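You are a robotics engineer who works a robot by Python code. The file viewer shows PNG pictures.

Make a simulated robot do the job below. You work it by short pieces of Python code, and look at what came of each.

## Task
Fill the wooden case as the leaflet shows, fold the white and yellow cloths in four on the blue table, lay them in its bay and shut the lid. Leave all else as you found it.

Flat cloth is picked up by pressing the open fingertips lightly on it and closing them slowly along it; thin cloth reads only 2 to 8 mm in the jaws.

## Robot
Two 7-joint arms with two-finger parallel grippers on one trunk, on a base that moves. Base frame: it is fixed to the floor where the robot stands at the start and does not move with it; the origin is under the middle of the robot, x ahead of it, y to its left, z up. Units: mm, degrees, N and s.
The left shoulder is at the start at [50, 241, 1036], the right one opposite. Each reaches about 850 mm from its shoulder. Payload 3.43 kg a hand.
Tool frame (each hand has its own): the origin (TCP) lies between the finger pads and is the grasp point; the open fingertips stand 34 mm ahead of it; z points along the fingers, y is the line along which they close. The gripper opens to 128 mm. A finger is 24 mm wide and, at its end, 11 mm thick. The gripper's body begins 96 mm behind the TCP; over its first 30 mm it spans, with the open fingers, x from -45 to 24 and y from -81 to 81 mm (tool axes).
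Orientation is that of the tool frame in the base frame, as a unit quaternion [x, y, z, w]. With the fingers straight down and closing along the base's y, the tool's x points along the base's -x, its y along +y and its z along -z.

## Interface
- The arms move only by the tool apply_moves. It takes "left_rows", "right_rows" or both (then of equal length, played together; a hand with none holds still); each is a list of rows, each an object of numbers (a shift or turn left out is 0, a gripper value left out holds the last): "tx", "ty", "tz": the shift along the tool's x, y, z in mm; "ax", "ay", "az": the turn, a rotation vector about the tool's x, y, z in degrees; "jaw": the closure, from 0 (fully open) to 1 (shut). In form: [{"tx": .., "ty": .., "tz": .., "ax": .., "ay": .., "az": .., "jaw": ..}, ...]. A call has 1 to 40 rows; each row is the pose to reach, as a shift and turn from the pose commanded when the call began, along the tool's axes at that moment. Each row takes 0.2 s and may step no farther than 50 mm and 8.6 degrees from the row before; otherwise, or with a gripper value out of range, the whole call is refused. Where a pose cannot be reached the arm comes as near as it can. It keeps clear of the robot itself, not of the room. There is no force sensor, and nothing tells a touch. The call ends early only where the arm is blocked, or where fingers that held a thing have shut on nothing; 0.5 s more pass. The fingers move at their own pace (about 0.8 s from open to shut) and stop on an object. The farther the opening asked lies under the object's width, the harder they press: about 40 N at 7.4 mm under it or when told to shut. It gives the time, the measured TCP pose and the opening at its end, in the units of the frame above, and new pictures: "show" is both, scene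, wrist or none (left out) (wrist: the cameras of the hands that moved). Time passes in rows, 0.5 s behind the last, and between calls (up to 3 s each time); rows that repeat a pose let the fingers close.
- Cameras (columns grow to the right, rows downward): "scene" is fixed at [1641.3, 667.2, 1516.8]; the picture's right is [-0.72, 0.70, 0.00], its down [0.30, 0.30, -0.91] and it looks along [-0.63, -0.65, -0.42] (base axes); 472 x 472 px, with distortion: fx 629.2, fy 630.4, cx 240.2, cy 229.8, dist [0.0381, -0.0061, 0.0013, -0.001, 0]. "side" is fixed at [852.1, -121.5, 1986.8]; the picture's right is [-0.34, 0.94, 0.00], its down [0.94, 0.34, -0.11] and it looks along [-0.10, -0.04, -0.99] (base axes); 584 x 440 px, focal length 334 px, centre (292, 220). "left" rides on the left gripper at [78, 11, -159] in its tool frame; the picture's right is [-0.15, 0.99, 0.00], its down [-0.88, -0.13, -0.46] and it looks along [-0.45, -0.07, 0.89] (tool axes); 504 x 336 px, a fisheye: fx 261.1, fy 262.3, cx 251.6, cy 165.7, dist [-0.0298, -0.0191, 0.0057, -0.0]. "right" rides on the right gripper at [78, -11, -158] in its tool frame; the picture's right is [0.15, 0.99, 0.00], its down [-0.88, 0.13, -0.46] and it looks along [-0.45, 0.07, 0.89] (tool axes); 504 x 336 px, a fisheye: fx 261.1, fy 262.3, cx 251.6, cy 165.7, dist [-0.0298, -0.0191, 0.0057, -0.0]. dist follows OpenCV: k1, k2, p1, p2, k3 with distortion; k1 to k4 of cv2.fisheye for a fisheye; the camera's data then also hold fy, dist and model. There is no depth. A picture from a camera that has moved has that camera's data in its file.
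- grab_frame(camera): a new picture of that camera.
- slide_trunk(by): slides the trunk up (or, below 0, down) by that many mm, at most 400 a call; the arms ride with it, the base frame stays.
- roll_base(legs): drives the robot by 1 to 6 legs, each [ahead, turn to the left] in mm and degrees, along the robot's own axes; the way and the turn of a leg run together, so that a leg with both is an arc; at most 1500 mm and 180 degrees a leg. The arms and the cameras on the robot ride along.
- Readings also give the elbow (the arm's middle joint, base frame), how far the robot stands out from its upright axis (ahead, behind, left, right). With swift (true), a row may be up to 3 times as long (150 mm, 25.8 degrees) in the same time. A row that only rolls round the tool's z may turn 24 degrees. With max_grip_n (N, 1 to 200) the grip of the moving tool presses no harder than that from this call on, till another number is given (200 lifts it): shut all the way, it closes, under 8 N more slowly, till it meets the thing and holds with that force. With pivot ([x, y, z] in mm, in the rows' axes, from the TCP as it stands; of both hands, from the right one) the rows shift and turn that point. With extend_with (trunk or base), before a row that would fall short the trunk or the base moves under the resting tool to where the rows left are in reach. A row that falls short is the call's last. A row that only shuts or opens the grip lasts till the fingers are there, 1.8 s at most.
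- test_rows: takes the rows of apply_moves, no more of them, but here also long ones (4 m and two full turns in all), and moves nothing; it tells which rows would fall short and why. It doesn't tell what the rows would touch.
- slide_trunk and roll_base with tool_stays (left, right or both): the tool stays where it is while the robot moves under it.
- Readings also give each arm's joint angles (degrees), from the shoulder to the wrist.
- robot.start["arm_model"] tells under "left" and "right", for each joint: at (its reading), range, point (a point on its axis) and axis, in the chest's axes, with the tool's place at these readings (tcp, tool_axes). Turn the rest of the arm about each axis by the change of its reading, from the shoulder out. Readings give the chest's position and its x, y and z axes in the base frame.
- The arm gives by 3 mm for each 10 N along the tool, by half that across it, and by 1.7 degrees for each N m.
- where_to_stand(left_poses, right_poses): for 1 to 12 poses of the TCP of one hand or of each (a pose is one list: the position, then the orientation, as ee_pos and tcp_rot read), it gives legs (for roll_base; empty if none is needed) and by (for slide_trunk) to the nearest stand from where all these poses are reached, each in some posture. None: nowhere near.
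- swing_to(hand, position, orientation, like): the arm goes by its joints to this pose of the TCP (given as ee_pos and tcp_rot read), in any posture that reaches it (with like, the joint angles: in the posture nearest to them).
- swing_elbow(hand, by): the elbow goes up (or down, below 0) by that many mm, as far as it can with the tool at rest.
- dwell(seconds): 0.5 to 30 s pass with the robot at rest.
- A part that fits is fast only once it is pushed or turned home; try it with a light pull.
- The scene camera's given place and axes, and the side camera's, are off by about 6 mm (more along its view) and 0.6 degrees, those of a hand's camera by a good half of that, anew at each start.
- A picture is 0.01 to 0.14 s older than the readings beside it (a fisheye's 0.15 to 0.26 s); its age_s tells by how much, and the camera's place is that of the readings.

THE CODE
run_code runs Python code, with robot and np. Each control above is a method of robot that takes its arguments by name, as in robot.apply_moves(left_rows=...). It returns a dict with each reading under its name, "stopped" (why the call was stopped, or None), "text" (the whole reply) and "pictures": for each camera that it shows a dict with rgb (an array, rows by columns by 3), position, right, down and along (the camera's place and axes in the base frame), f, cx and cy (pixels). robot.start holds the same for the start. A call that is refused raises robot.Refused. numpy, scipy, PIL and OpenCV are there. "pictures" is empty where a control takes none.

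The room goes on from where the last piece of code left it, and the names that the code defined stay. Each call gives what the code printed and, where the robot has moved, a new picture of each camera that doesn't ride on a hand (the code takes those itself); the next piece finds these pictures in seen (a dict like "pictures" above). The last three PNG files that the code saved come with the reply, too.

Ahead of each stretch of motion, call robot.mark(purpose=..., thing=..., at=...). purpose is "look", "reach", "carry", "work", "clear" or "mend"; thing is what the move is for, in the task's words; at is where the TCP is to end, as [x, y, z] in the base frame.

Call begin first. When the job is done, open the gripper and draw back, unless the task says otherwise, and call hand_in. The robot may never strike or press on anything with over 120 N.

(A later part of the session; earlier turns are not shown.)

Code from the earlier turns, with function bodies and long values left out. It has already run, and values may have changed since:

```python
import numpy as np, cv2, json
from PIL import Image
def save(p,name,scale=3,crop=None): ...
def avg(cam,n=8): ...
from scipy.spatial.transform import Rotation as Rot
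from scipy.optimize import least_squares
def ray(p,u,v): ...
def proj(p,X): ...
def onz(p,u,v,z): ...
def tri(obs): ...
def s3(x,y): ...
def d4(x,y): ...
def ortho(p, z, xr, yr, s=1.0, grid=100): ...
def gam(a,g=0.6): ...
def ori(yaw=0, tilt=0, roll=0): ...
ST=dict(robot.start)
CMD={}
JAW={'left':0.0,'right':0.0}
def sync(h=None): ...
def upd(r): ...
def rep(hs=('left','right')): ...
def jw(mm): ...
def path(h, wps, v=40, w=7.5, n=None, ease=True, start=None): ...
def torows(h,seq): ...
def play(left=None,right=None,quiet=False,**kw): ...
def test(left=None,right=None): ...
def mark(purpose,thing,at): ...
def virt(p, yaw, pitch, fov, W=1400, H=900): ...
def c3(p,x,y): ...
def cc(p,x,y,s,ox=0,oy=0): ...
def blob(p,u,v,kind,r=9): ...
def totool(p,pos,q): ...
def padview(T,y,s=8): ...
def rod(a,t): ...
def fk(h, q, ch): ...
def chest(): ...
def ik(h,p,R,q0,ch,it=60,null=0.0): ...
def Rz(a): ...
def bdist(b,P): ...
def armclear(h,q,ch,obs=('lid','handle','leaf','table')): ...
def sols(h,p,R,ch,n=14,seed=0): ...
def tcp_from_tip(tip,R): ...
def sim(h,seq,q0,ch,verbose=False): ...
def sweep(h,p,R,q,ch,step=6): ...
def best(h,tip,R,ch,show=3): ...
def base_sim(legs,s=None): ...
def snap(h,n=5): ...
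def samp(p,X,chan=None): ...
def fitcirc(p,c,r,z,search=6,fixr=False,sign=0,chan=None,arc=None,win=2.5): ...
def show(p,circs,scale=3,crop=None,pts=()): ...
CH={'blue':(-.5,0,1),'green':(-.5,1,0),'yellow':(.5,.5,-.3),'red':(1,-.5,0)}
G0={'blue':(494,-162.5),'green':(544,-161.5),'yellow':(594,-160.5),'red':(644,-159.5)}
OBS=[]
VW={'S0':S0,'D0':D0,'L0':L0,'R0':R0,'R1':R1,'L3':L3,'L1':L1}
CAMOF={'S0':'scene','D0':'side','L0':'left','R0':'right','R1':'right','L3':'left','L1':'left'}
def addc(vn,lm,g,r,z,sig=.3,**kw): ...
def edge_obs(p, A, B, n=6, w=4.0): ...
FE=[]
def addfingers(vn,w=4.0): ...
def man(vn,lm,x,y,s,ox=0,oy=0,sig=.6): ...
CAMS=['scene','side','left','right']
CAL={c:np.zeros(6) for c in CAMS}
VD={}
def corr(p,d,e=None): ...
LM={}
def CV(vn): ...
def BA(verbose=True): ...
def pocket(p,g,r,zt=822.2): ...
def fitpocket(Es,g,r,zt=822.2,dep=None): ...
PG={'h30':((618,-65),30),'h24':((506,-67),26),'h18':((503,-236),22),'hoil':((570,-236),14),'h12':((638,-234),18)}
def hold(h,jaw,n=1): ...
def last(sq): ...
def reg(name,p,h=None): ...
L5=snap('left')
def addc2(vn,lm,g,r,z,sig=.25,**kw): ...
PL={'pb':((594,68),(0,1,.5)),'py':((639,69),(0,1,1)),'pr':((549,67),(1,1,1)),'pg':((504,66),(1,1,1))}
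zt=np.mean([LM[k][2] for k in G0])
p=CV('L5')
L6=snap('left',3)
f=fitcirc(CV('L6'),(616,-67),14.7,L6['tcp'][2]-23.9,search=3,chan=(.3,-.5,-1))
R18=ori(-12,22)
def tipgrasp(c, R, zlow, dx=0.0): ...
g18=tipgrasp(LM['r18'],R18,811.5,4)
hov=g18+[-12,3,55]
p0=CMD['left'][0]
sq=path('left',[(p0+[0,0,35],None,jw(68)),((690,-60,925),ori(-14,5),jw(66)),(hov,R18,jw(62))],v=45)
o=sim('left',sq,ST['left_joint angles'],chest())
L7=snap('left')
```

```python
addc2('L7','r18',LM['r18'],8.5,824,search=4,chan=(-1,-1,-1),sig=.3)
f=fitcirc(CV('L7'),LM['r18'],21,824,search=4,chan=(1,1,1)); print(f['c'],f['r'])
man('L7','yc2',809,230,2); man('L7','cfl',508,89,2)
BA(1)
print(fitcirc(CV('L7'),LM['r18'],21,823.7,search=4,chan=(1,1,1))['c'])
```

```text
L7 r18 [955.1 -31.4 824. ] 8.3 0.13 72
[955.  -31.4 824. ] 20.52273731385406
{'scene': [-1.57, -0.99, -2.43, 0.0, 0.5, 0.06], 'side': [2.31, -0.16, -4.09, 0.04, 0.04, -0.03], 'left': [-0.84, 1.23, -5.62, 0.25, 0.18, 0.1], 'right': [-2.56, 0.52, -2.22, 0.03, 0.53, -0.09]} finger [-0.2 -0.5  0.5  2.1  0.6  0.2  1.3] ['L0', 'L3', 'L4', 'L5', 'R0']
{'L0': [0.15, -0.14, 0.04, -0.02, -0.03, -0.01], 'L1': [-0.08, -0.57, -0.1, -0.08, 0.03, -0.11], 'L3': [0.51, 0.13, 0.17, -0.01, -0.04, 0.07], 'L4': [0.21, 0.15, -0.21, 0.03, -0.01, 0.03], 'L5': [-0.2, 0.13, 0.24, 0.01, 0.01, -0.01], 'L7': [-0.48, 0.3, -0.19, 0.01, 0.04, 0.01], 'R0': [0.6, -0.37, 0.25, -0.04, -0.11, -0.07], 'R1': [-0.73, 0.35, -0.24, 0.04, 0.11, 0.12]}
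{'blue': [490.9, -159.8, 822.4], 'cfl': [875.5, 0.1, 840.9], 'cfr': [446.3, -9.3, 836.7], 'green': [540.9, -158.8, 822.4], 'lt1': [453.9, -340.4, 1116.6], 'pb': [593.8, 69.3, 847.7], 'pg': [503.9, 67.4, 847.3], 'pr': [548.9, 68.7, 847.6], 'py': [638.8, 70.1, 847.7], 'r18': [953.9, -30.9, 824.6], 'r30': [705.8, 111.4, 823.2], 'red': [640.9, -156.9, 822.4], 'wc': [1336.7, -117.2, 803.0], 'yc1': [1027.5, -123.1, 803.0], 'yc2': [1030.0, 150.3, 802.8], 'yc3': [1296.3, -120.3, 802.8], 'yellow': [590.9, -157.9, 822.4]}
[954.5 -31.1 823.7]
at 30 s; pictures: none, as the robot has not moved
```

```python
g18=tipgrasp((954.2,-31.0),R18,813,4)
sq=path('left',[(g18+[-2,0.5,18],R18,jw(58)),(g18,R18,jw(56))],v=30)+[(g18,R18,jw(32))]
play(left=sq)
L8=snap('left',3); reg('L8',L8)
f=fitcirc(CV('L8'),(954,-31),20.5,824,search=3,chan=(1,1,1)); print(f['c'],f['r'])
def inhand(p,X): return Rot.from_quat(p['q']).inv().apply(np.array(X)-p['tcp'])
o18=inhand(L8,f['c']); print('ring top in tool',o18)
Rp=ori(-42,22); H18=np.array([499.6,-234.6])
tp=np.array([*H18,824+22+13])-Rp.apply(o18); print(tp)
sq=path('left',[(g18+[-6,1,50],R18),((850,-60,930),ori(-17,22)),(tp+[45,25,28],ori(-39,22)),(tp,Rp)],v=42)
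o=sim('left',sq,ST['left_joint angles'],chest(),True); test(left=sq)
save(L8,'a.png',2)
```

```text
t 31.5 stopped None base [156.4, -99.1, -22.1] chest [159.0, -101.8, 1201.6]
  left [945.1 -30.  848.4] err [-0.6 -0.8 -0.6] rot err [ 0.3  0.2 -0.1] open 41.4 J [82.4, 28.0, -108.1, 37.8, 94.3, -51.1, 23.0] elb [603.0, 117.0, 1158.0]
[953.4 -31.7 824. ] 20.45536246854177
ring top in tool [ 1.2 -0.  25.8]
[ 493.2 -228.8  883.4]
[944.3 -28.4 874.8] [  85.8   30.5 -108.6   42.5   93.6  -53.1   25.1] 0.0 0.0 [ 604.4  130.  1174.9] (156, 'body', 'table')
[936.  -28.9 904.3] [  90.    33.8 -109.4   49.7   92.3  -55.5   28.3] 0.0 0.0 [ 603.5  147.3 1195. ] (185, 'body', 'table')
[903.3 -39.8 920.9] [  94.5   38.7 -111.6   63.9   88.6  -56.4   36. ] 0.1 0.0 [ 598.2  173.9 1214.2] (195, 'body', 'leaf')
[859.9 -56.2 929.6] [  98.3   42.4 -113.6   77.7   84.2  -57.3   45. ] 0.1 0.0 [ 592.   193.6 1228.4] (185, 'body', 'lid')
[823.4 -70.6 929.9] [ 100.    44.1 -114.7   87.1   80.7  -57.8   50.9] 0.0 0.0 [ 588.3  203.2 1234.4] (173, 'body', 'lid')
[786.9 -85.8 929.4] [ 101.3   44.9 -115.5   95.3   77.5  -58.4   56.3] 0.0 0.0 [ 586.2  207.6 1238.6] (159, 'body', 'lid')
[ 750.1 -101.8  928.4] [ 102.    44.8 -115.9  102.5   74.5  -59.4   61.7] 0.0 0.0 [ 586.   207.1 1241.7] (146, 'body', 'lid')
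[ 713.1 -118.4  927. ] [ 102.4   43.6 -116.   108.8   71.7  -60.5   67.2] 0.0 0.0 [ 587.7  201.4 1243.8] (131, 'body', 'lid')
[ 676.3 -135.5  925. ] [ 102.3   41.5 -115.9  114.2   69.1  -61.8   72.7] 0.0 0.0 [ 591.   190.3 1245.1] (116, 'body', 'lid')
[ 640.  -152.8  922.5] [ 101.9   38.4 -115.5  118.6   66.7  -63.4   78.1] 0.0 0.0 [ 595.4  173.7 1245.4] (101, 'body', 'lid')
[ 604.5 -170.2  919.4] [ 101.    34.3 -114.9  122.    64.5  -65.1   83.3] 0.0 0.0 [ 599.8  152.  1244.3] (86, 'body', 'lid')
[ 570.1 -187.5  915.6] [ 100.    29.5 -114.2  124.5   62.7  -66.9   88.2] 0.0 0.0 [ 603.3  126.  1241.7] (71, 'body', 'lid')
[ 537.2 -204.4  911.2] [  98.6   24.2 -113.4  125.9   61.2  -68.7   92.5] 0.0 0.0 [ 604.6   96.9 1237.4] (57, 'body', 'lid')
[ 506.5 -221.2  893.7] [  95.6   18.2 -113.8  125.4   57.9  -70.1   97.1] 0.0 0.0 [ 603.5   63.6 1223.1] (39, 'body', 'lid')
[ 493.2 -228.8  883.4] [  93.9   15.3 -114.3  124.7   56.1  -70.6   98.9] 0.0 0.0 [ 601.6   48.3 1214.3] (33, 'body', 'lid')
every row is in reach
at 32 s; pictures: scene, side, a.png
```

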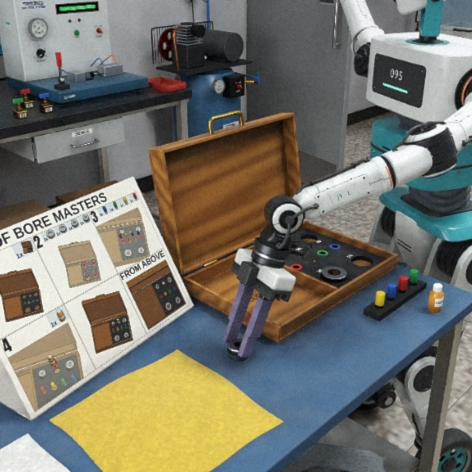

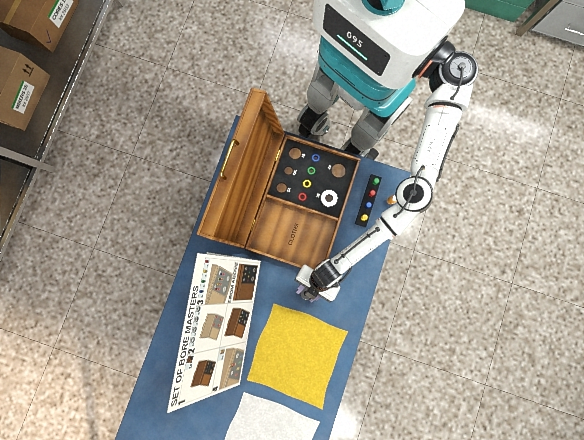

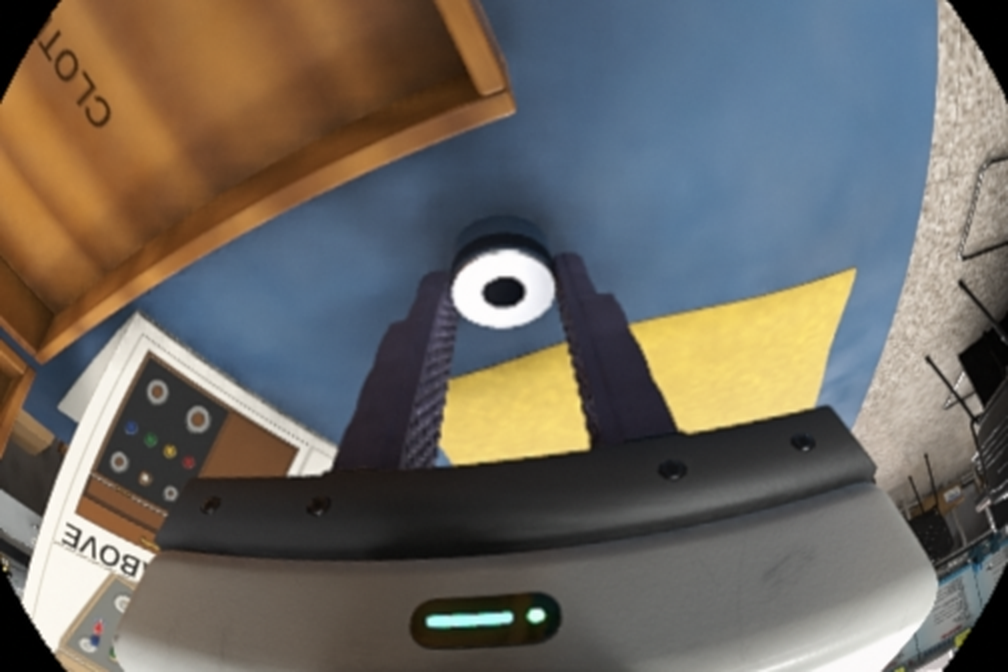

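```python
mark('carry','ring 18',tp-[0,0,24])
play(left=sq)
L9=snap('left'); reg('L9',L9); save(L9,'a.png',3)
def tool2base(p,o): return p['tcp']+Rot.from_quat(p['q']).apply(o)
c=tool2base(L9,o18); p=CV('L9')
f=fitcirc(p,c,20.5,c[2],search=3,chan=(1,1,1)); print('pred',c,'seen',f['c'],f['r'])
f=fitcirc(p,c,8.5,c[2],search=3,chan=(-1,-1,-1)); print('bore',f['c'],f['r'])
for k in('blue','green','yellow','red'):
    f=fitcirc(p,LM[k],13.5,822.4,search=3,chan=CH[k]); 
    if f: print(k,f['c']-LM[k],f['r'],f['res'])
print('hoil',fitpocket(pocket(p,(567,-235.3),14,822.4),(567,-235.3),14,822.4))
print('h12',fitpocket(pocket(p,(633,-236),17,822.4),(633,-236),17,822.4))
```

```text
t 35.0 stopped None base [156.4, -99.1, -22.1] chest [159.1, -102.0, 1200.8]
  left [ 492.9 -229.7  883.1] err [-0.3 -0.9 -0.3] rot err [-0.1  0.1  0.1] open 41.4 J [93.5, 15.5, -113.9, 124.7, 56.0, -71.0, 98.6] elb [602.0, 49.0, 1211.0]
pred [ 499.2 -235.5  858.7] seen [ 498.4 -235.   858.7] 21.15868633297009
bore [ 499.2 -235.7  858.7] 8.70703537455951
blue [ 1.1 -1.  -0. ] 13.423127205715534 0.04787055347478475
green [ 1.1 -1.  -0. ] 13.452483155754049 0.0846255710131052
yellow [ 1.2 -1.1 -0. ] 13.626231496472448 0.13945439675426652
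red [ 1.2 -1.2 -0. ] 13.636195160699183 0.17636117069844026
hoil (array([ 562.6, -229. ,    5.7,    2.4]), np.float64(0.3060231169221641))
h12 (array([ 633.5, -238.8,   16.8,    9.7]), np.float64(0.22391223416530792))
at 35 s; pictures: scene, side, a.png
```

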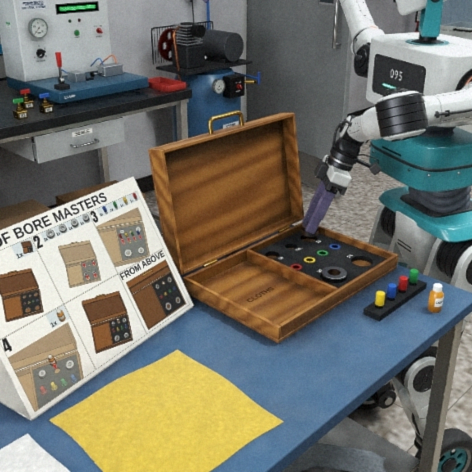

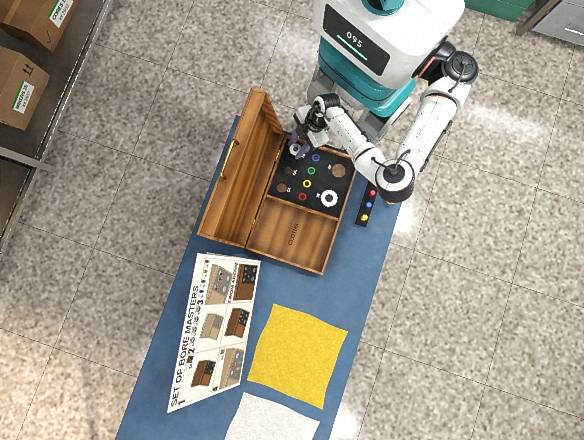

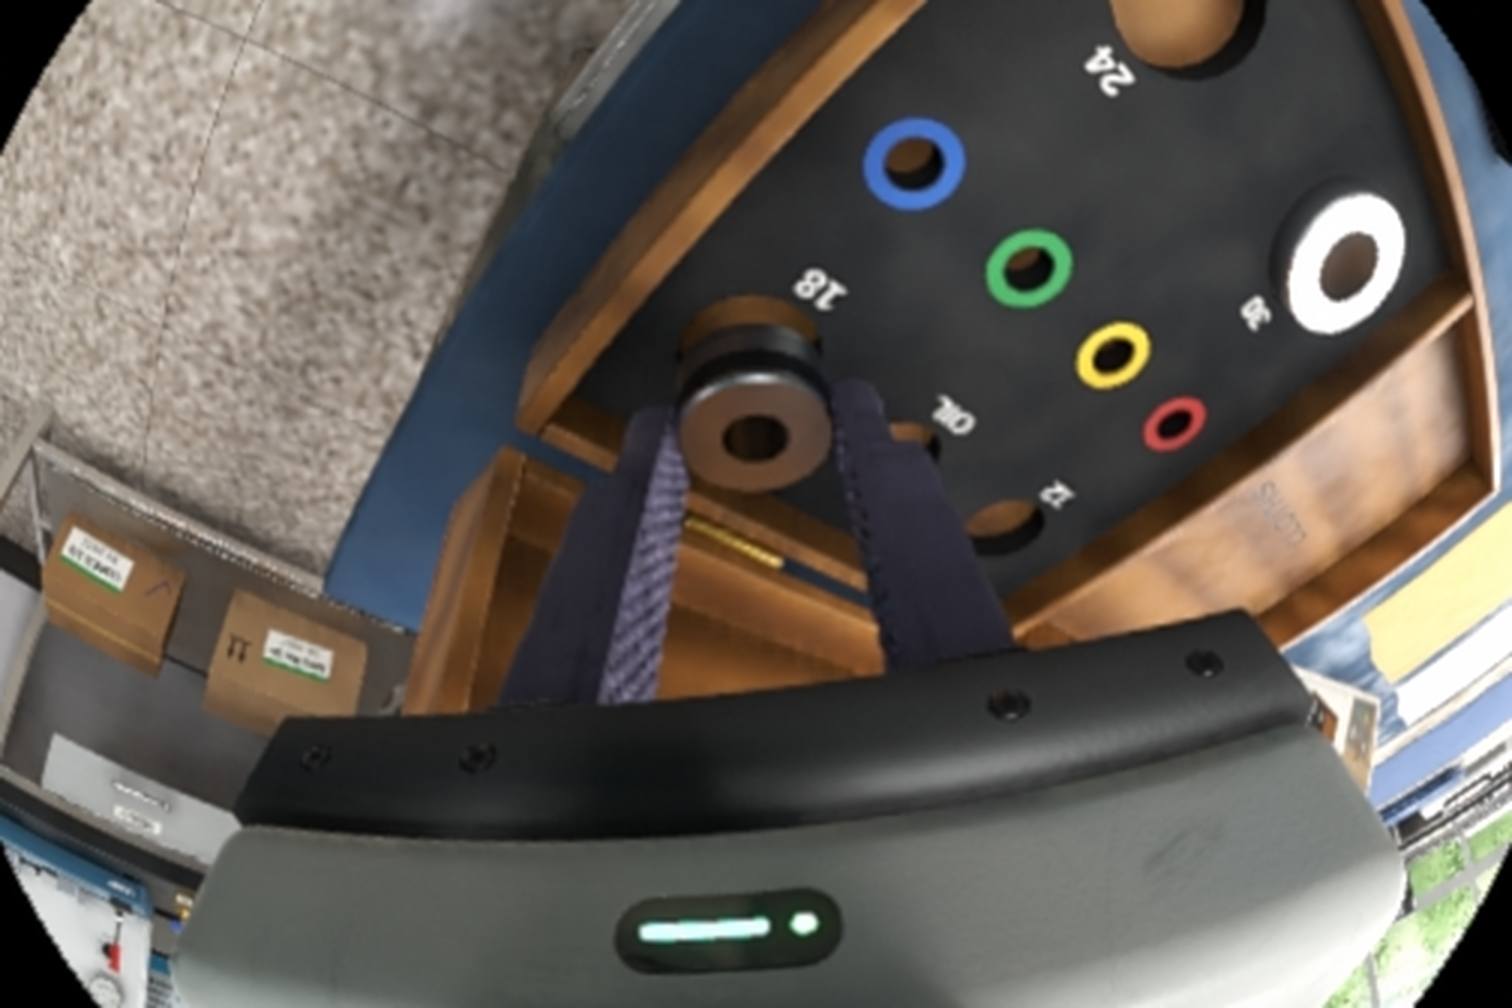

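```python
for k in('blue','green','yellow','red'): addc2('L9',k,LM[k],13.5,822.4,search=3,chan=CH[k])
for k in('blue','green','yellow'): addc2('L6',k,LM[k],13.5,822.4,search=3,chan=CH[k])
for k in('pb','py','pr'): addc2('L6',k,LM[k],9,847.6,search=2,sig=.5,win=1.5)
BA(1)
zt=np.mean([LM[k][2] for k in G0])
def CN(p): return corr(p,CAL[p['hand']])   # in the hand's own reckoning
p=CN(L9)
f=fitcirc(p,(500.5,-235.5),21.5,zt,search=2,fixr=True,chan=(1,0,-.8),arc=(85,185)); print('pocket arc',f['c'],f['res'])
print('L5 pocket',fitpocket(pocket(CV('L5'),(500,-234),21,zt),(500,-234),21,zt,dep=10.5),'L9 offset',VD['L9'],[fitcirc(p,LM[k],13.5,zt,search=3,chan=CH[k])['c']-LM[k] for k in('blue','green')])
c=tool2base(L9,o18)
f2=fitcirc(p,c,8.7,c[2],search=2,chan=(-1,-1,-1)); print('bore',f2['c'])
Image.fromarray(show(p,[(f['c'],21.5),(f2['c'],20.8),(f2['c']-[0,0,23.5],20.8)],10,(205,85,305,175))).save('a.png')
```

```text
L9 blue [ 492.  -160.8  822.4] 13.4 0.05 72
L9 green [ 542.  -159.9  822.4] 13.5 0.08 72
L9 yellow [ 592.1 -159.   822.4] 13.6 0.14 72
L9 red [ 642.2 -158.1  822.4] 13.6 0.18 72
L6 blue [ 492.6 -157.4  822.4] 13.2 0.01 72
L6 green [ 541.6 -156.6  822.4] 13.2 0.07 72
L6 yellow [ 590.6 -155.8  822.4] 13.3 0.11 72
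L6 pb [593.7  67.1 847.6] 8.5 0.13 71
L6 py [637.6  68.1 847.6] 8.7 0.12 71
L6 pr [549.6  66.5 847.6] 8.5 0.1 70
{'scene': [-0.65, -0.82, -3.06, 0.01, 0.46, 0.07], 'side': [2.3, -0.31, -4.34, 0.03, 0.05, -0.05], 'left': [-1.08, 1.29, -6.72, 0.27, 0.23, 0.04], 'right': [-2.57, 0.5, -2.22, 0.04, 0.53, -0.09]} finger [-0.3 -0.5  0.8  2.3  0.8  0.3  1.2] ['L0', 'L3', 'L4', 'L5', 'R0']
{'L0': [0.21, -0.26, -0.08, -0.04, -0.02, -0.02], 'L1': [-0.05, -0.51, -0.07, -0.07, 0.02, -0.1], 'L3': [0.61, 0.17, -0.1, 0.03, -0.06, 0.06], 'L4': [0.3, 0.31, -0.54, 0.06, -0.02, 0.02], 'L5': [0.05, -0.05, -0.7, 0.0, -0.0, -0.01], 'L6': [-0.32, -0.23, 2.08, -0.05, 0.01, 0.02], 'L7': [-0.4, 0.26, -0.22, 0.01, 0.03, 0.0], 'L9': [-0.28, 0.28, -0.44, 0.02, 0.04, 0.01], 'R0': [0.63, -0.38, 0.25, -0.04, -0.11, -0.07], 'R1': [-0.72, 0.36, -0.23, 0.04, 0.11, 0.12]}
{'blue': [491.0, -159.9, 822.5], 'cfl': [875.1, 0.1, 840.6], 'cfr': [446.0, -9.3, 836.6], 'green': [540.8, -158.8, 822.5], 'lt1': [453.7, -340.5, 1116.7], 'pb': [593.5, 69.1, 847.4], 'pg': [503.7, 67.5, 847.3], 'pr': [548.6, 68.5, 847.2], 'py': [638.5, 70.1, 847.4], 'r18': [953.7, -30.9, 824.5], 'r30': [705.6, 111.7, 823.2], 'red': [640.9, -156.9, 822.5], 'wc': [1336.9, -116.9, 803.0], 'yc1': [1027.5, -123.1, 802.9], 'yc2': [1029.8, 150.8, 802.7], 'yc3': [1296.4, -120.1, 802.7], 'yellow': [590.8, -157.9, 822.5]}
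pocket arc [ 499.5 -235.8  822.5] 0.06617380671553263
L5 pocket (array([ 499.6, -234.9,   21.4,   10.5]), np.float64(0.15331036500299078)) L9 offset [-0.3  0.3 -0.4  0.   0.   0. ] [array([ 0.7, -0.5,  0. ]), array([ 0.9, -0.5,  0. ])]
bore [ 499.  -235.7  858.7]
at 35 s; pictures: a.png
```

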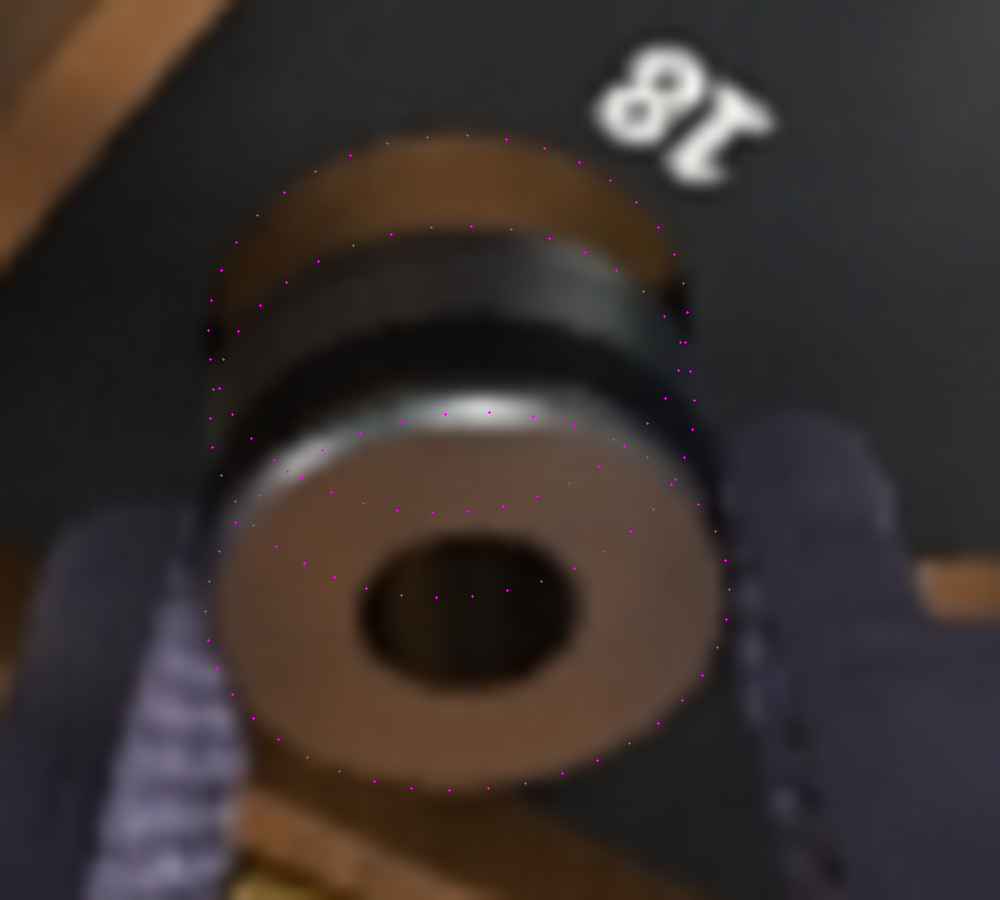

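```python
OBS[:]=[o for o in OBS if o[0]!='L6']; BA(0)
p0=CMD['left'][0]
sq=path('left',[(p0+[0.8,0,-9],),(p0+[0.8,0,-22.3],)],v=7,ease=False)
play(left=sq)
L10=snap('left',3); p=CN(L10)
print([fitcirc(p,LM[k],13.5,zt,search=4,chan=CH[k])['c']-LM[k] for k in('blue','green','yellow','red')])
c=tool2base(L10,o18); print(c,fitcirc(p,c,8.7,c[2],search=3,chan=(-1,-1,-1))['c'])
save(L10,'a.png',2)
```

```text
t 36.0 stopped None base [156.3, -99.1, -22.1] chest [157.9, -101.4, 1201.2]
  left [ 493.9 -229.9  869.5] err [-0.1 -1.1  8.4] rot err [-0.  -0.7  0.1] open 41.4 J [91.5, 14.8, -115.2, 123.5, 53.0, -71.2, 99.3] elb [601.0, 45.0, 1200.0]
[array([ 1.3, -0.9, -0.6]), array([ 1.8, -1.1, -0.6]), array([ 2.4, -1. , -0.6]), array([ 3.3, -1. , -0.6])]
[ 500.6 -235.7  845.2] [ 500.5 -236.   845.2]
at 36 s; pictures: scene, side, a.png
```

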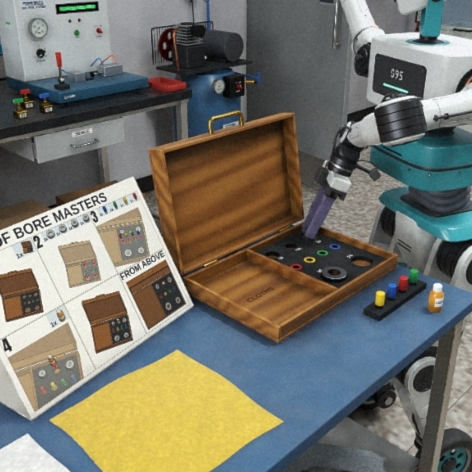

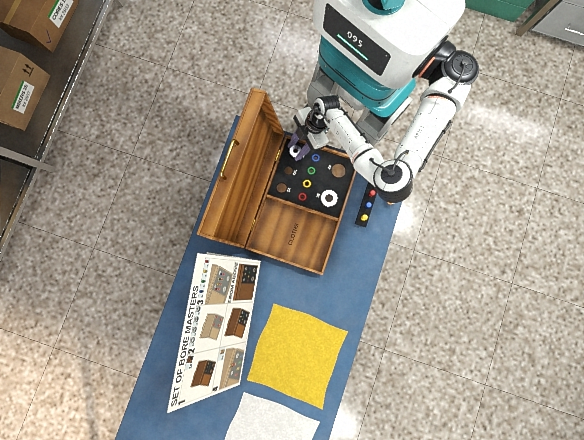

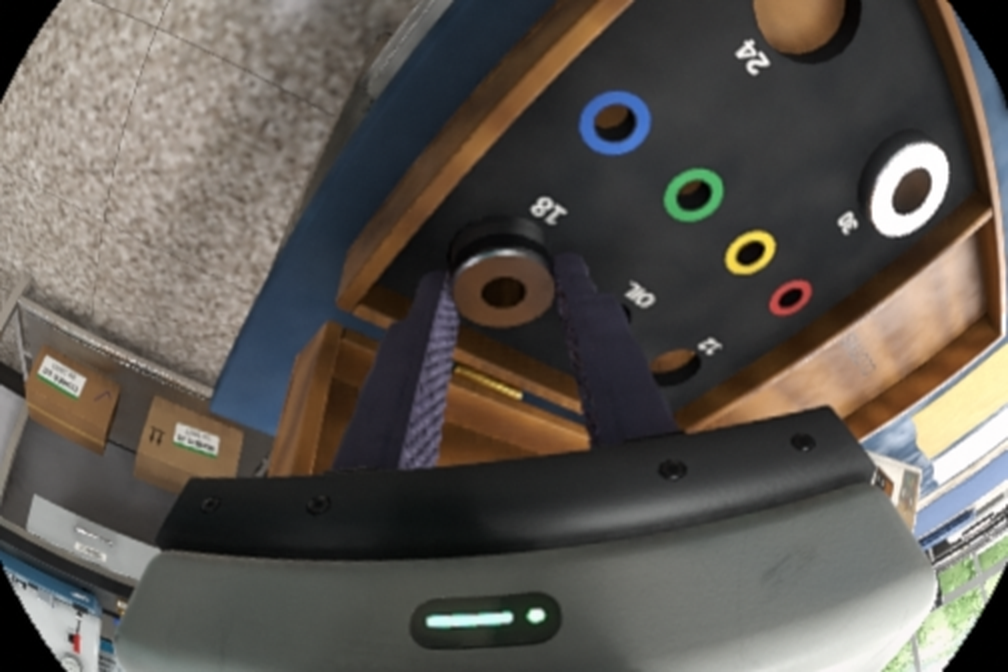

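```python
import time
L11=snap('left',6); p=CN(L11); print(L11['position'],L10['position'],L11['age_s'],np.abs(L11['rgb'].astype(int)-L10['rgb']).mean())
off=[fitcirc(p,LM[k],13.5,zt,search=4,chan=CH[k])['c']-LM[k] for k in('blue','green','yellow','red')]; print(off)
c=tool2base(L11,o18); fb=fitcirc(p,c,8.7,c[2],search=3,chan=(-1,-1,-1)); print(c,fb['c'])
q=dict(p); q['rgb']=gam(p['rgb'],.5)
Image.fromarray(np.hstack([show(q,[],10,(210,90,295,175)),show(q,[((499.6,-234.9,zt),21.5),(fb['c'],20.8),(fb['c']-[0,0,23.5],20.8)],10,(210,90,295,175))])).save('a.png')
r=robot.grab_frame(camera='left'); print(r['text'],r['taken'])
```

```text
[ 401.8 -133.3  986.4] [ 401.8 -133.3  986.4] 0.204 5.233402620307382
[array([ 1.3, -0.9, -0.6]), array([ 1.8, -1.1, -0.6]), array([ 2.4, -1. , -0.6]), array([ 3.4, -1. , -0.6])]
[ 500.6 -235.7  845.2] [ 500.5 -236.   845.2]
taken
at 36 s; pictures: a.png
```

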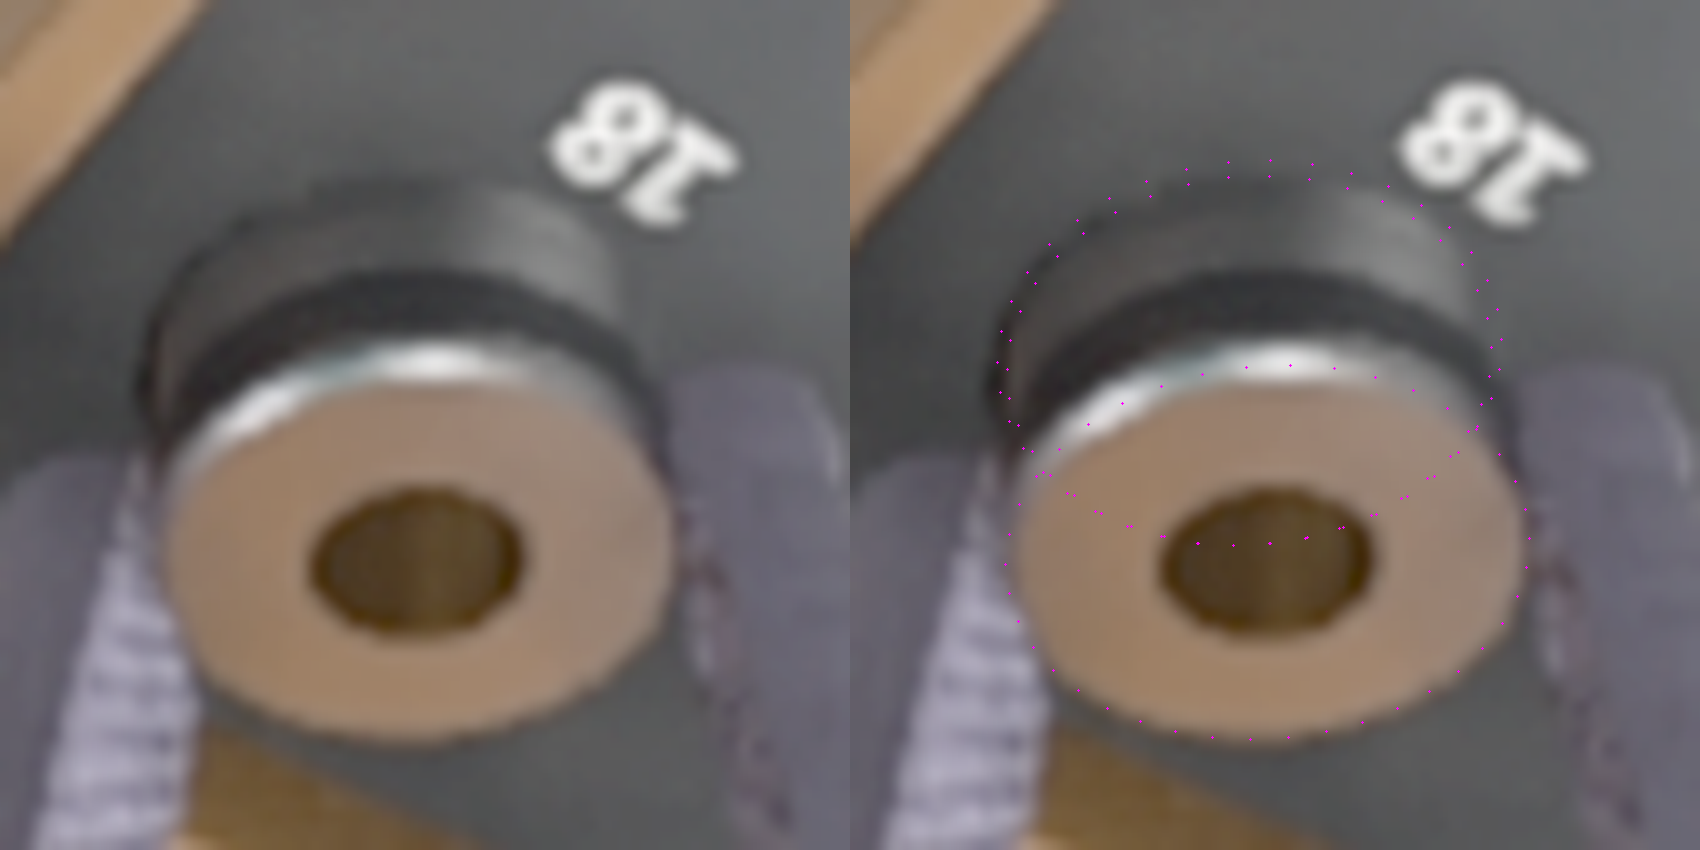

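```python
mark('mend','ring 18',CMD['left'][0])
p0,R=CMD['left']; d=-0.9*R.apply([0,1,0])
t=p0+d+[0,0,11.5]
play(left=[(p0+[0,0,9.5],R,JAW['left']),(t,R,JAW['left']),(t,R,JAW['left'])])
L12=snap('left',8); p=CN(L12)
off=[fitcirc(p,LM[k],13.5,zt,search=4,chan=CH[k])['c']-LM[k] for k in('blue','green','yellow','red')]; print(off)
c=tool2base(L12,o18); fb=fitcirc(p,c,8.7,c[2],search=3,chan=(-1,-1,-1)); print(c,fb['c'])
q=dict(p); q['rgb']=gam(p['rgb'],.5)
Image.fromarray(np.hstack([show(q,[],10,(210,90,295,175)),show(q,[((499.6,-234.9,zt),21.5),(fb['c'],20.8),(fb['c']-[0,0,23.5],20.8)],10,(210,90,295,175))])).save('a.png')
```

```text
t 36.7 stopped None base [156.4, -99.1, -22.1] chest [159.1, -102.1, 1200.7]
  left [ 493.1 -230.   872.8] err [-0.3 -0.5  0.2] rot err [-0.2  0.1  0.1] open 41.4 J [91.9, 15.4, -114.5, 123.9, 54.3, -70.8, 98.6] elb [602.0, 48.0, 1202.0]
[array([ 1.5, -0.9, -0.6]), array([ 2.4, -0.8, -0.6]), array([ 3.2, -0.8, -0.6]), array([ 4. , -0.7, -0.6])]
[ 499.4 -235.8  848.4] [ 499.8 -236.6  848.4]
at 37 s; pictures: scene, side, a.png
```

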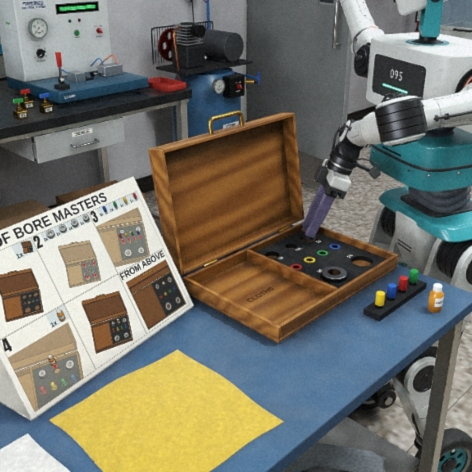

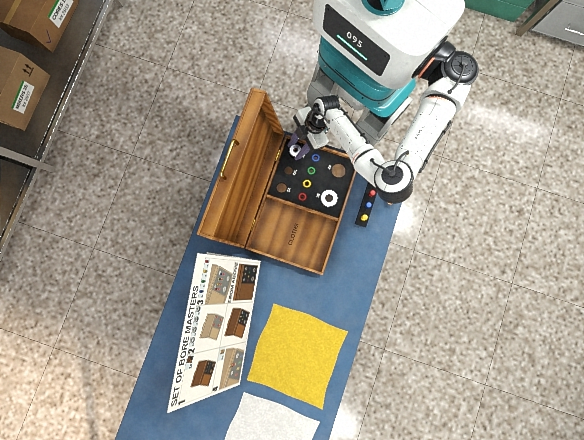

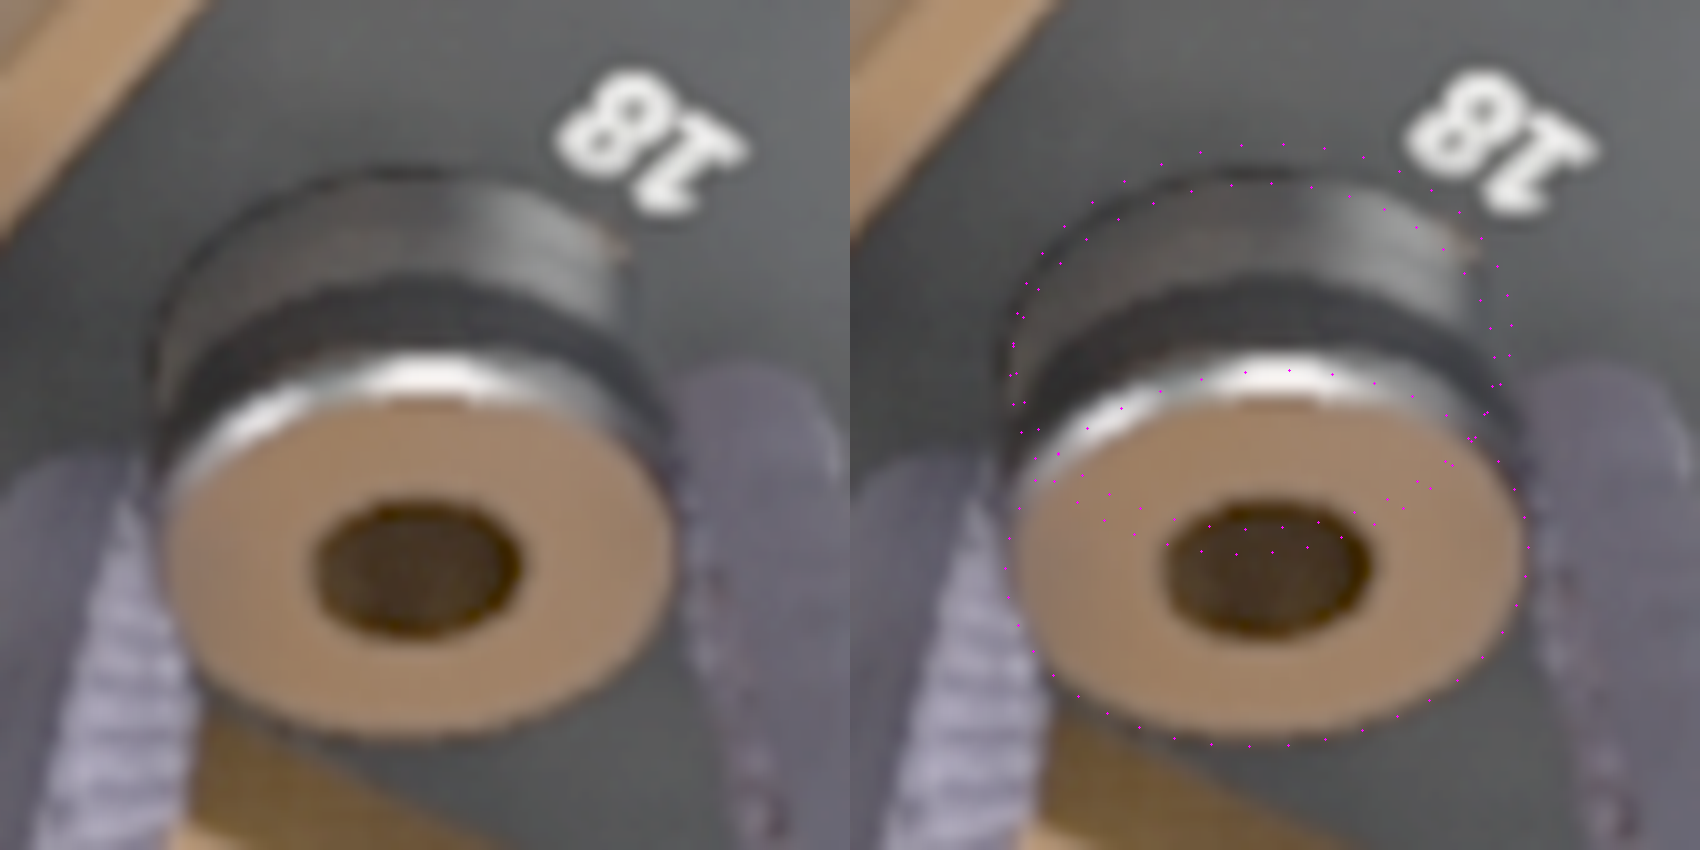

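```python
STALE={'L1','R1','L3','L5','L6','L7','L9'}
import inspect
def BA(verbose=True):
    lms=sorted({o[1] for o in OBS if sum(q[1]==o[1] for q in OBS)>1}); hv=sorted({o[0] for o in OBS if CAMOF[o[0]] in('left','right')})
    X0=[LM.get(l) if l in LM else tri([(VW[o[0]],o[2],o[3]) for o in OBS if o[1]==l])[0] for l in lms]
    tv={vn:totool(VW[vn],VW[vn]['tcp'],VW[vn]['q']) for vn in sorted({f[0] for f in FE})}; nf=2+len(tv)
    byv={}
    for o in OBS:
        if o[1] in lms: byv.setdefault(o[0],[]).append(o)
    def unpack(x):
        c={k:x[6*i:6*i+6] for i,k in enumerate(CAMS)}; n=24; v={k:x[n+6*i:n+6*i+6] for i,k in enumerate(hv)}; n+=6*len(hv)
        return c,v,x[n:n+nf],dict(zip(lms,x[n+nf:].reshape(-1,3)))
    def f(x,det=False):
        c,v,fg,L=unpack(x); r=[];dd={}
        for vn,os in byv.items():
            p=corr(VW[vn],c[CAMOF[vn]],v.get(vn)); e=proj(p,[L[o[1]] for o in os]).reshape(-1,2)-np.array([o[2:4] for o in os]); dd[vn]={o[1]:np.round(a,1).tolist() for o,a in zip(os,e) if np.abs(a).max()>.35}
            r.append((e/np.array([o[4] for o in os])[:,None]).ravel())
        for i,(vn,T) in enumerate(tv.items()):
            fe=[q for q in FE if q[0]==vn]; p=corr(T,c[CAMOF[vn]])
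            X=np.array([q[3]+[-fg[0],q[2]*fg[2+i],fg[1]] for q in fe]); e=((proj(p,X)-np.array([q[4] for q in fe]))*np.array([q[5] for q in fe])).sum(1); r.append(e/.7); dd['f'+vn]=round(float(np.abs(e).mean()),2)
        n1=sum(map(len,r))
        for k in CAMS: r.append(c[k]/(np.array([4,4,7,.4,.4,.4]) if k in('scene','side') else np.array([2,2,3,.25,.25,.25])))
        for k in hv: r.append(v[k]/np.array([3,3,3,.3,.3,.3] if k in STALE else [.5,.5,.5,.08,.08,.08]))
        r.append(fg/np.array([.4,.5]+[.5 if VW[vn]['open']>127 else 3 for vn in tv]))
        zs=np.array([L[k][2] for k in G0]); r.append((zs-zs.mean())/.1)
        zs=np.array([L[k][2] for k in('yc1','yc2','yc3','wc')]); r.append((zs-zs.mean())/.7)
        zs=np.array([L[k][2] for k in PL]); r.append((zs-zs.mean())/.15)
        r.append([(np.linalg.norm(L[a]-L[b])-50)/.15 for a,b in(('blue','green'),('green','yellow'),('yellow','red'))])
        r=np.concatenate(r); a=r[:n1]; r[:n1]=np.sign(a)*np.sqrt(2*2.25*(np.sqrt(1+a*a/2.25)-1))
        return dd if det else r
    x0=np.concatenate([np.concatenate([CAL[k] for k in CAMS]),np.concatenate([VD.get(k,np.zeros(6)) for k in hv]),np.zeros(nf),np.ravel(X0)])
    so=least_squares(f,x0,max_nfev=20); c,v,fg,L=unpack(so.x); CAL.update(c); VD.update(v); LM.update(L)
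    if verbose:
        print({k:np.round(a,2).tolist() for k,a in c.items()},'finger',fg,list(tv)); print({k:np.round(a,1).tolist() for k,a in v.items()}); print({k:np.round(a,1).tolist() for k,a in L.items()})
        if verbose>1: print(f(so.x,True))
reg('L12',L12)
for k in G0: addc2('L12',k,LM[k]+[2,-1,0],13.5,822,search=4,chan=CH[k],sig=.15)
OBS[:]=[(o[:4]+(.15,)) if (o[1] in G0 and o[0] in('L0','R0','L3','L4','L5','L9')) else o for o in OBS]
man('L8','yc2',856,269,2); man('L8','cfl',514,112,2); OBS[:]=[o for o in OBS if not(o[0]=='L8' and o[1]=='cfl')]
addc2('L8','r18',LM['r18'],8.5,824,search=4,chan=(-1,-1,-1),sig=.8)
FE[:]=[q for q in FE if q[0] not in('L3','L4','L5')]
BA(2)
```

```text
L12 blue [ 492.8 -160.9  822. ] 13.6 0.05 72
L12 green [ 543.6 -159.9  822. ] 13.7 0.06 72
L12 yellow [ 594.6 -158.9  822. ] 13.9 0.1 72
L12 red [ 645.7 -157.9  822. ] 13.8 0.19 72
L8 r18 [953.3 -31.6 824. ] 8.4 0.1 72
{'scene': [-0.38, 0.49, -2.92, 0.06, 0.41, 0.07], 'side': [1.96, -0.47, -2.27, 0.04, 0.0, -0.01], 'left': [-0.84, 0.52, -4.59, 0.13, 0.09, -0.08], 'right': [-1.45, -0.41, 1.18, -0.21, 0.23, 0.07]} finger [-0.1 -0.2  0.4  0.4] ['L0', 'R0']
{'L0': [0.0, -0.2, 0.1, -0.0, -0.0, -0.0], 'L1': [-0.9, -1.8, -1.2, -0.0, 0.2, -0.1], 'L12': [-0.2, 0.3, -0.4, 0.0, 0.1, 0.0], 'L3': [0.4, 0.2, 0.7, -0.0, -0.0, 0.1], 'L4': [0.2, -0.1, 0.0, -0.0, -0.0, 0.0], 'L5': [0.0, -0.3, 1.4, 0.0, -0.0, -0.0], 'L7': [-2.1, 0.4, 0.1, -0.1, 0.1, -0.0], 'L8': [-0.1, -0.1, 0.0, 0.0, -0.0, -0.0], 'L9': [-0.7, 0.3, 1.4, 0.0, -0.0, 0.1], 'R0': [0.2, 0.0, 0.1, 0.0, -0.1, -0.0], 'R1': [-2.3, 1.0, -0.2, 0.2, 0.4, 0.4]}
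{'blue': [491.5, -161.2, 822.5], 'cfl': [874.6, -1.1, 839.5], 'cfr': [446.6, -10.6, 836.4], 'green': [541.5, -160.1, 822.5], 'lt1': [453.6, -341.4, 1116.0], 'pb': [594.0, 68.4, 847.1], 'pg': [503.9, 66.1, 847.1], 'pr': [548.9, 67.6, 847.1], 'py': [638.9, 69.3, 847.1], 'r18': [953.4, -32.3, 823.3], 'r30': [705.8, 110.5, 822.5], 'red': [641.5, -158.0, 822.5], 'wc': [1336.8, -119.1, 801.1], 'yc1': [1027.1, -125.2, 801.1], 'yc2': [1029.1, 148.8, 800.8], 'yc3': [1296.2, -122.2, 800.8], 'yellow': [591.5, -159.1, 822.5]}
{'S0': {'yc1': [-0.4, -0.0]}, 'D0': {'yc1': [0.4, -0.0], 'cfl': [-0.2, 0.7], 'lt1': [0.6, -0.4]}, 'L0': {'cfr': [-0.5, 0.2]}, 'R0': {}, 'R1': {}, 'L3': {}, 'L1': {'yc1': [-0.0, -0.5], 'cfl': [-0.8, 0.2]}, 'L5': {}, 'L4': {}, 'L7': {}, 'L9': {}, 'L12': {}, 'L8': {}, 'fL0': 0.32, 'fR0': 0.33}
at 37 s; pictures: none, as the robot has not moved
```

```python
zt=822.5
reg('L6',L6)
for k in('blue','green','yellow'): addc2('L6',k,LM[k],13.5,822.4,search=4,chan=CH[k],sig=.15)
for k in('pb','py','pr'): addc2('L6',k,LM[k],9,847.1,search=3,sig=.5,win=1.5)
BA(0); zt=np.mean([LM[k][2] for k in G0]); print(zt,VD['L6'])
for k,(g,r) in PG.items():
    Es=[]
    for vn in('L3','L5','L6','R0','L0','L9'):
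        if (vn,k) in[('L5','h30'),('L6','h30'),('R0','h24'),('L0','h18'),('L9','h18'),('L9','h30'),('L9','hoil'),('L9','h24')]: continue
        E=pocket(CV(vn),np.array(g)-[2,1],r,zt); x,res=fitpocket(E,np.array(g)-[2,1],r,zt,dep=11); print(k,vn,x,round(res,2))
f=fitcirc(CV('L9'),(500.,-236),21.5,zt,search=2,fixr=True,chan=(1,0,-.8),arc=(85,185)); print('pocket arc L9',f['c'],f['res'])
p8=CN(L8); fb=fitcirc(p8,(953.4,-32),8.5,823.0,search=2,chan=(-1,-1,-1)); o18=inhand(L8,fb['c']); print(fb['c'],o18)
p=CV('L9'); c=p['position']+Rot.from_quat(L9['q']).apply(o18-totool(CN(L9),L9['tcp'],L9['q'])['position']); print('L9 ring top',c)
for hgt in(22,23,24):
    f=fitcirc(p,c,20.7,c[2]-hgt,search=0,fixr=True,chan=(-1,0,1.2),arc=(95,175)); print(hgt,f['c']-c,f['res'])
p=CV('L12'); c=tool2base(L12,o18)+VD['L12'][:3]
q=dict(p); q['rgb']=gam(p['rgb'],.5)
Image.fromarray(np.hstack([show(q,[((499.8,-236.3,zt),21.5)],10,(210,90,295,175)),show(q,[(c,20.7),(c-[0,0,23],20.7)],10,(210,90,295,175))])).save('a.png'); print(c)
```

```text
L6 blue [ 492.3 -159.4  822.4] 13.3 0.08 72
L6 green [ 541.5 -158.4  822.4] 13.3 0.05 72
L6 yellow [ 590.9 -157.5  822.4] 13.5 0.1 72
L6 pb [593.4  66.9 847.1] 8.5 0.13 71
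L6 py [637.5  68.  847.1] 8.8 0.11 71
L6 pr [549.   66.2 847.1] 8.5 0.09 70
822.4218961318434 [-0.2 -0.1  4.7 -0.1  0.1  0. ]
h30 L3 [616.8 -67.8  29.7  11. ] 0.15
h30 R0 [616.2 -68.8  29.9  11. ] 0.28
h30 L0 [615.3 -68.3  29.4   8.6] 0.22
h24 L3 [507.2 -68.2  25.5  11. ] 0.14
h24 L5 [506.8 -68.7  25.7  11. ] 0.13
h24 L6 [506.9 -68.6  25.7  11. ] 0.11
h24 L0 [505.4 -69.   25.2   8.1] 0.13
h18 L3 [ 500.4 -236.8   21.1   11. ] 0.48
h18 L5 [ 500.2 -236.7   21.7   11. ] 0.19
h18 L6 [ 500.5 -235.9   21.     9.5] 0.12
h18 R0 [ 499.7 -237.    21.7   11. ] 0.21
hoil L3 [ 568.5 -237.5   14.6   11. ] 0.32
hoil L5 [ 567.9 -237.3   14.9   11. ] 0.12
hoil L6 [ 568.2 -237.2   14.8   11. ] 0.15
hoil R0 [ 565.2 -238.1   12.9    5.2] 0.19
hoil L0 [ 565.8 -235.9   12.4    3. ] 0.27
h12 L3 [ 635.  -238.7   17.2   11. ] 0.4
h12 L5 [ 634.8 -239.    17.7   11. ] 0.14
h12 L6 [ 635.  -238.9   17.6   11. ] 0.16
h12 R0 [ 634.3 -239.5   18.    11. ] 0.35
h12 L0 [ 633.6 -238.4   16.4    6.7] 0.29
h12 L9 [ 634.3 -239.3   17.6   11. ] 0.28
pocket arc L9 [ 499.7 -236.6  822.4] 0.08248069583514095
[953.9 -32.1 823. ] [ 1.1 -0.3 26.9]
L9 ring top [ 498.8 -235.8  859.1]
22 [ -0.6   0.6 -22. ] 0.1995395751034703
23 [ -0.2   0.1 -23. ] 0.21217209630113665
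24 [  0.3  -0.4 -24. ] 0.22886417045051388
[ 499.4 -236.1  847. ]
at 37 s; pictures: a.png
```

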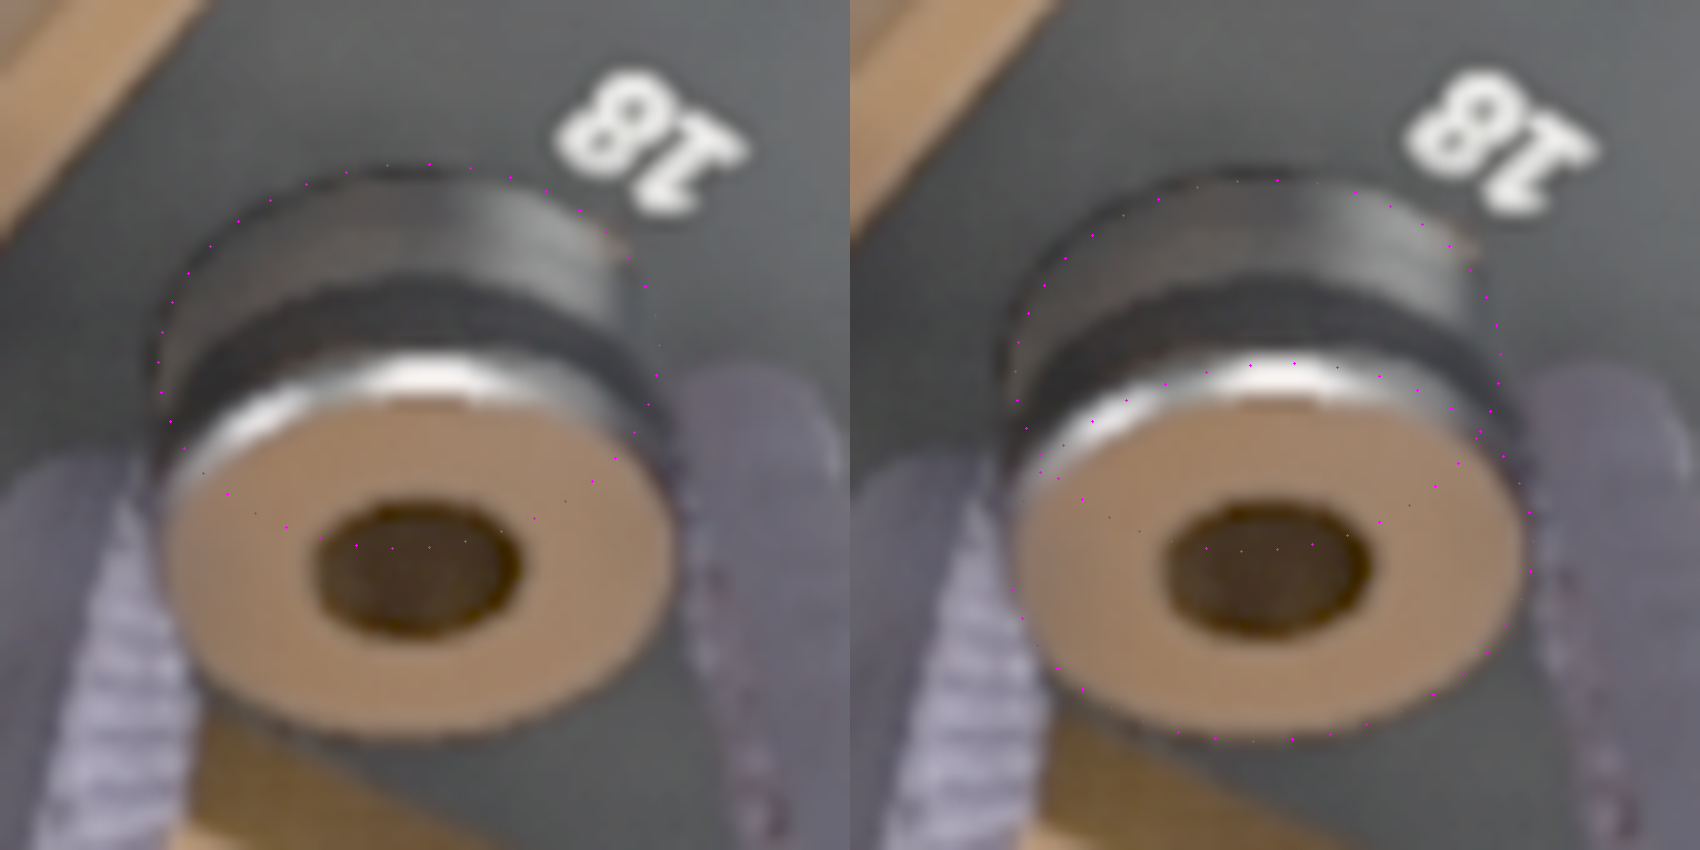

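```python
Rn=Rot.from_quat(L12['q']); fdir=np.array([np.cos(np.radians(-42)),np.sin(np.radians(-42)),0])
ob=o18+Rn.inv().apply(np.array([0,0,-23.])-0.9*fdir)
Rp=ori(-42,24.7); err=np.array([-.3,-.6,0])
def tcpfor(b): return np.array(b)-Rp.apply(ob)-err-VD['L12'][:3]*[1,1,0]
a=tcpfor((500.1,-236.7,825)); b=tcpfor((500.1,-236.7,818))
print(CMD['left'][0],a,b)
J=JAW['left']
play(left=[(a,Rp,J),(a*.6+b*.4,Rp,J),(b,Rp,J)])
```

```text
[ 493.4 -229.5  872.6] [ 493.  -229.2  872.9] [ 493.  -229.2  865.9]
t 37.6 stopped None base [156.4, -99.1, -22.1] chest [158.8, -101.8, 1200.9]
  left [ 493.6 -230.   868.3] err [ 0.6 -0.8  2.4] rot err [ 0.   0.2 -0. ] open 41.4 J [91.5, 14.9, -116.4, 125.0, 49.5, -71.0, 101.9] elb [601.0, 46.0, 1200.0]
at 38 s; pictures: scene, side
```

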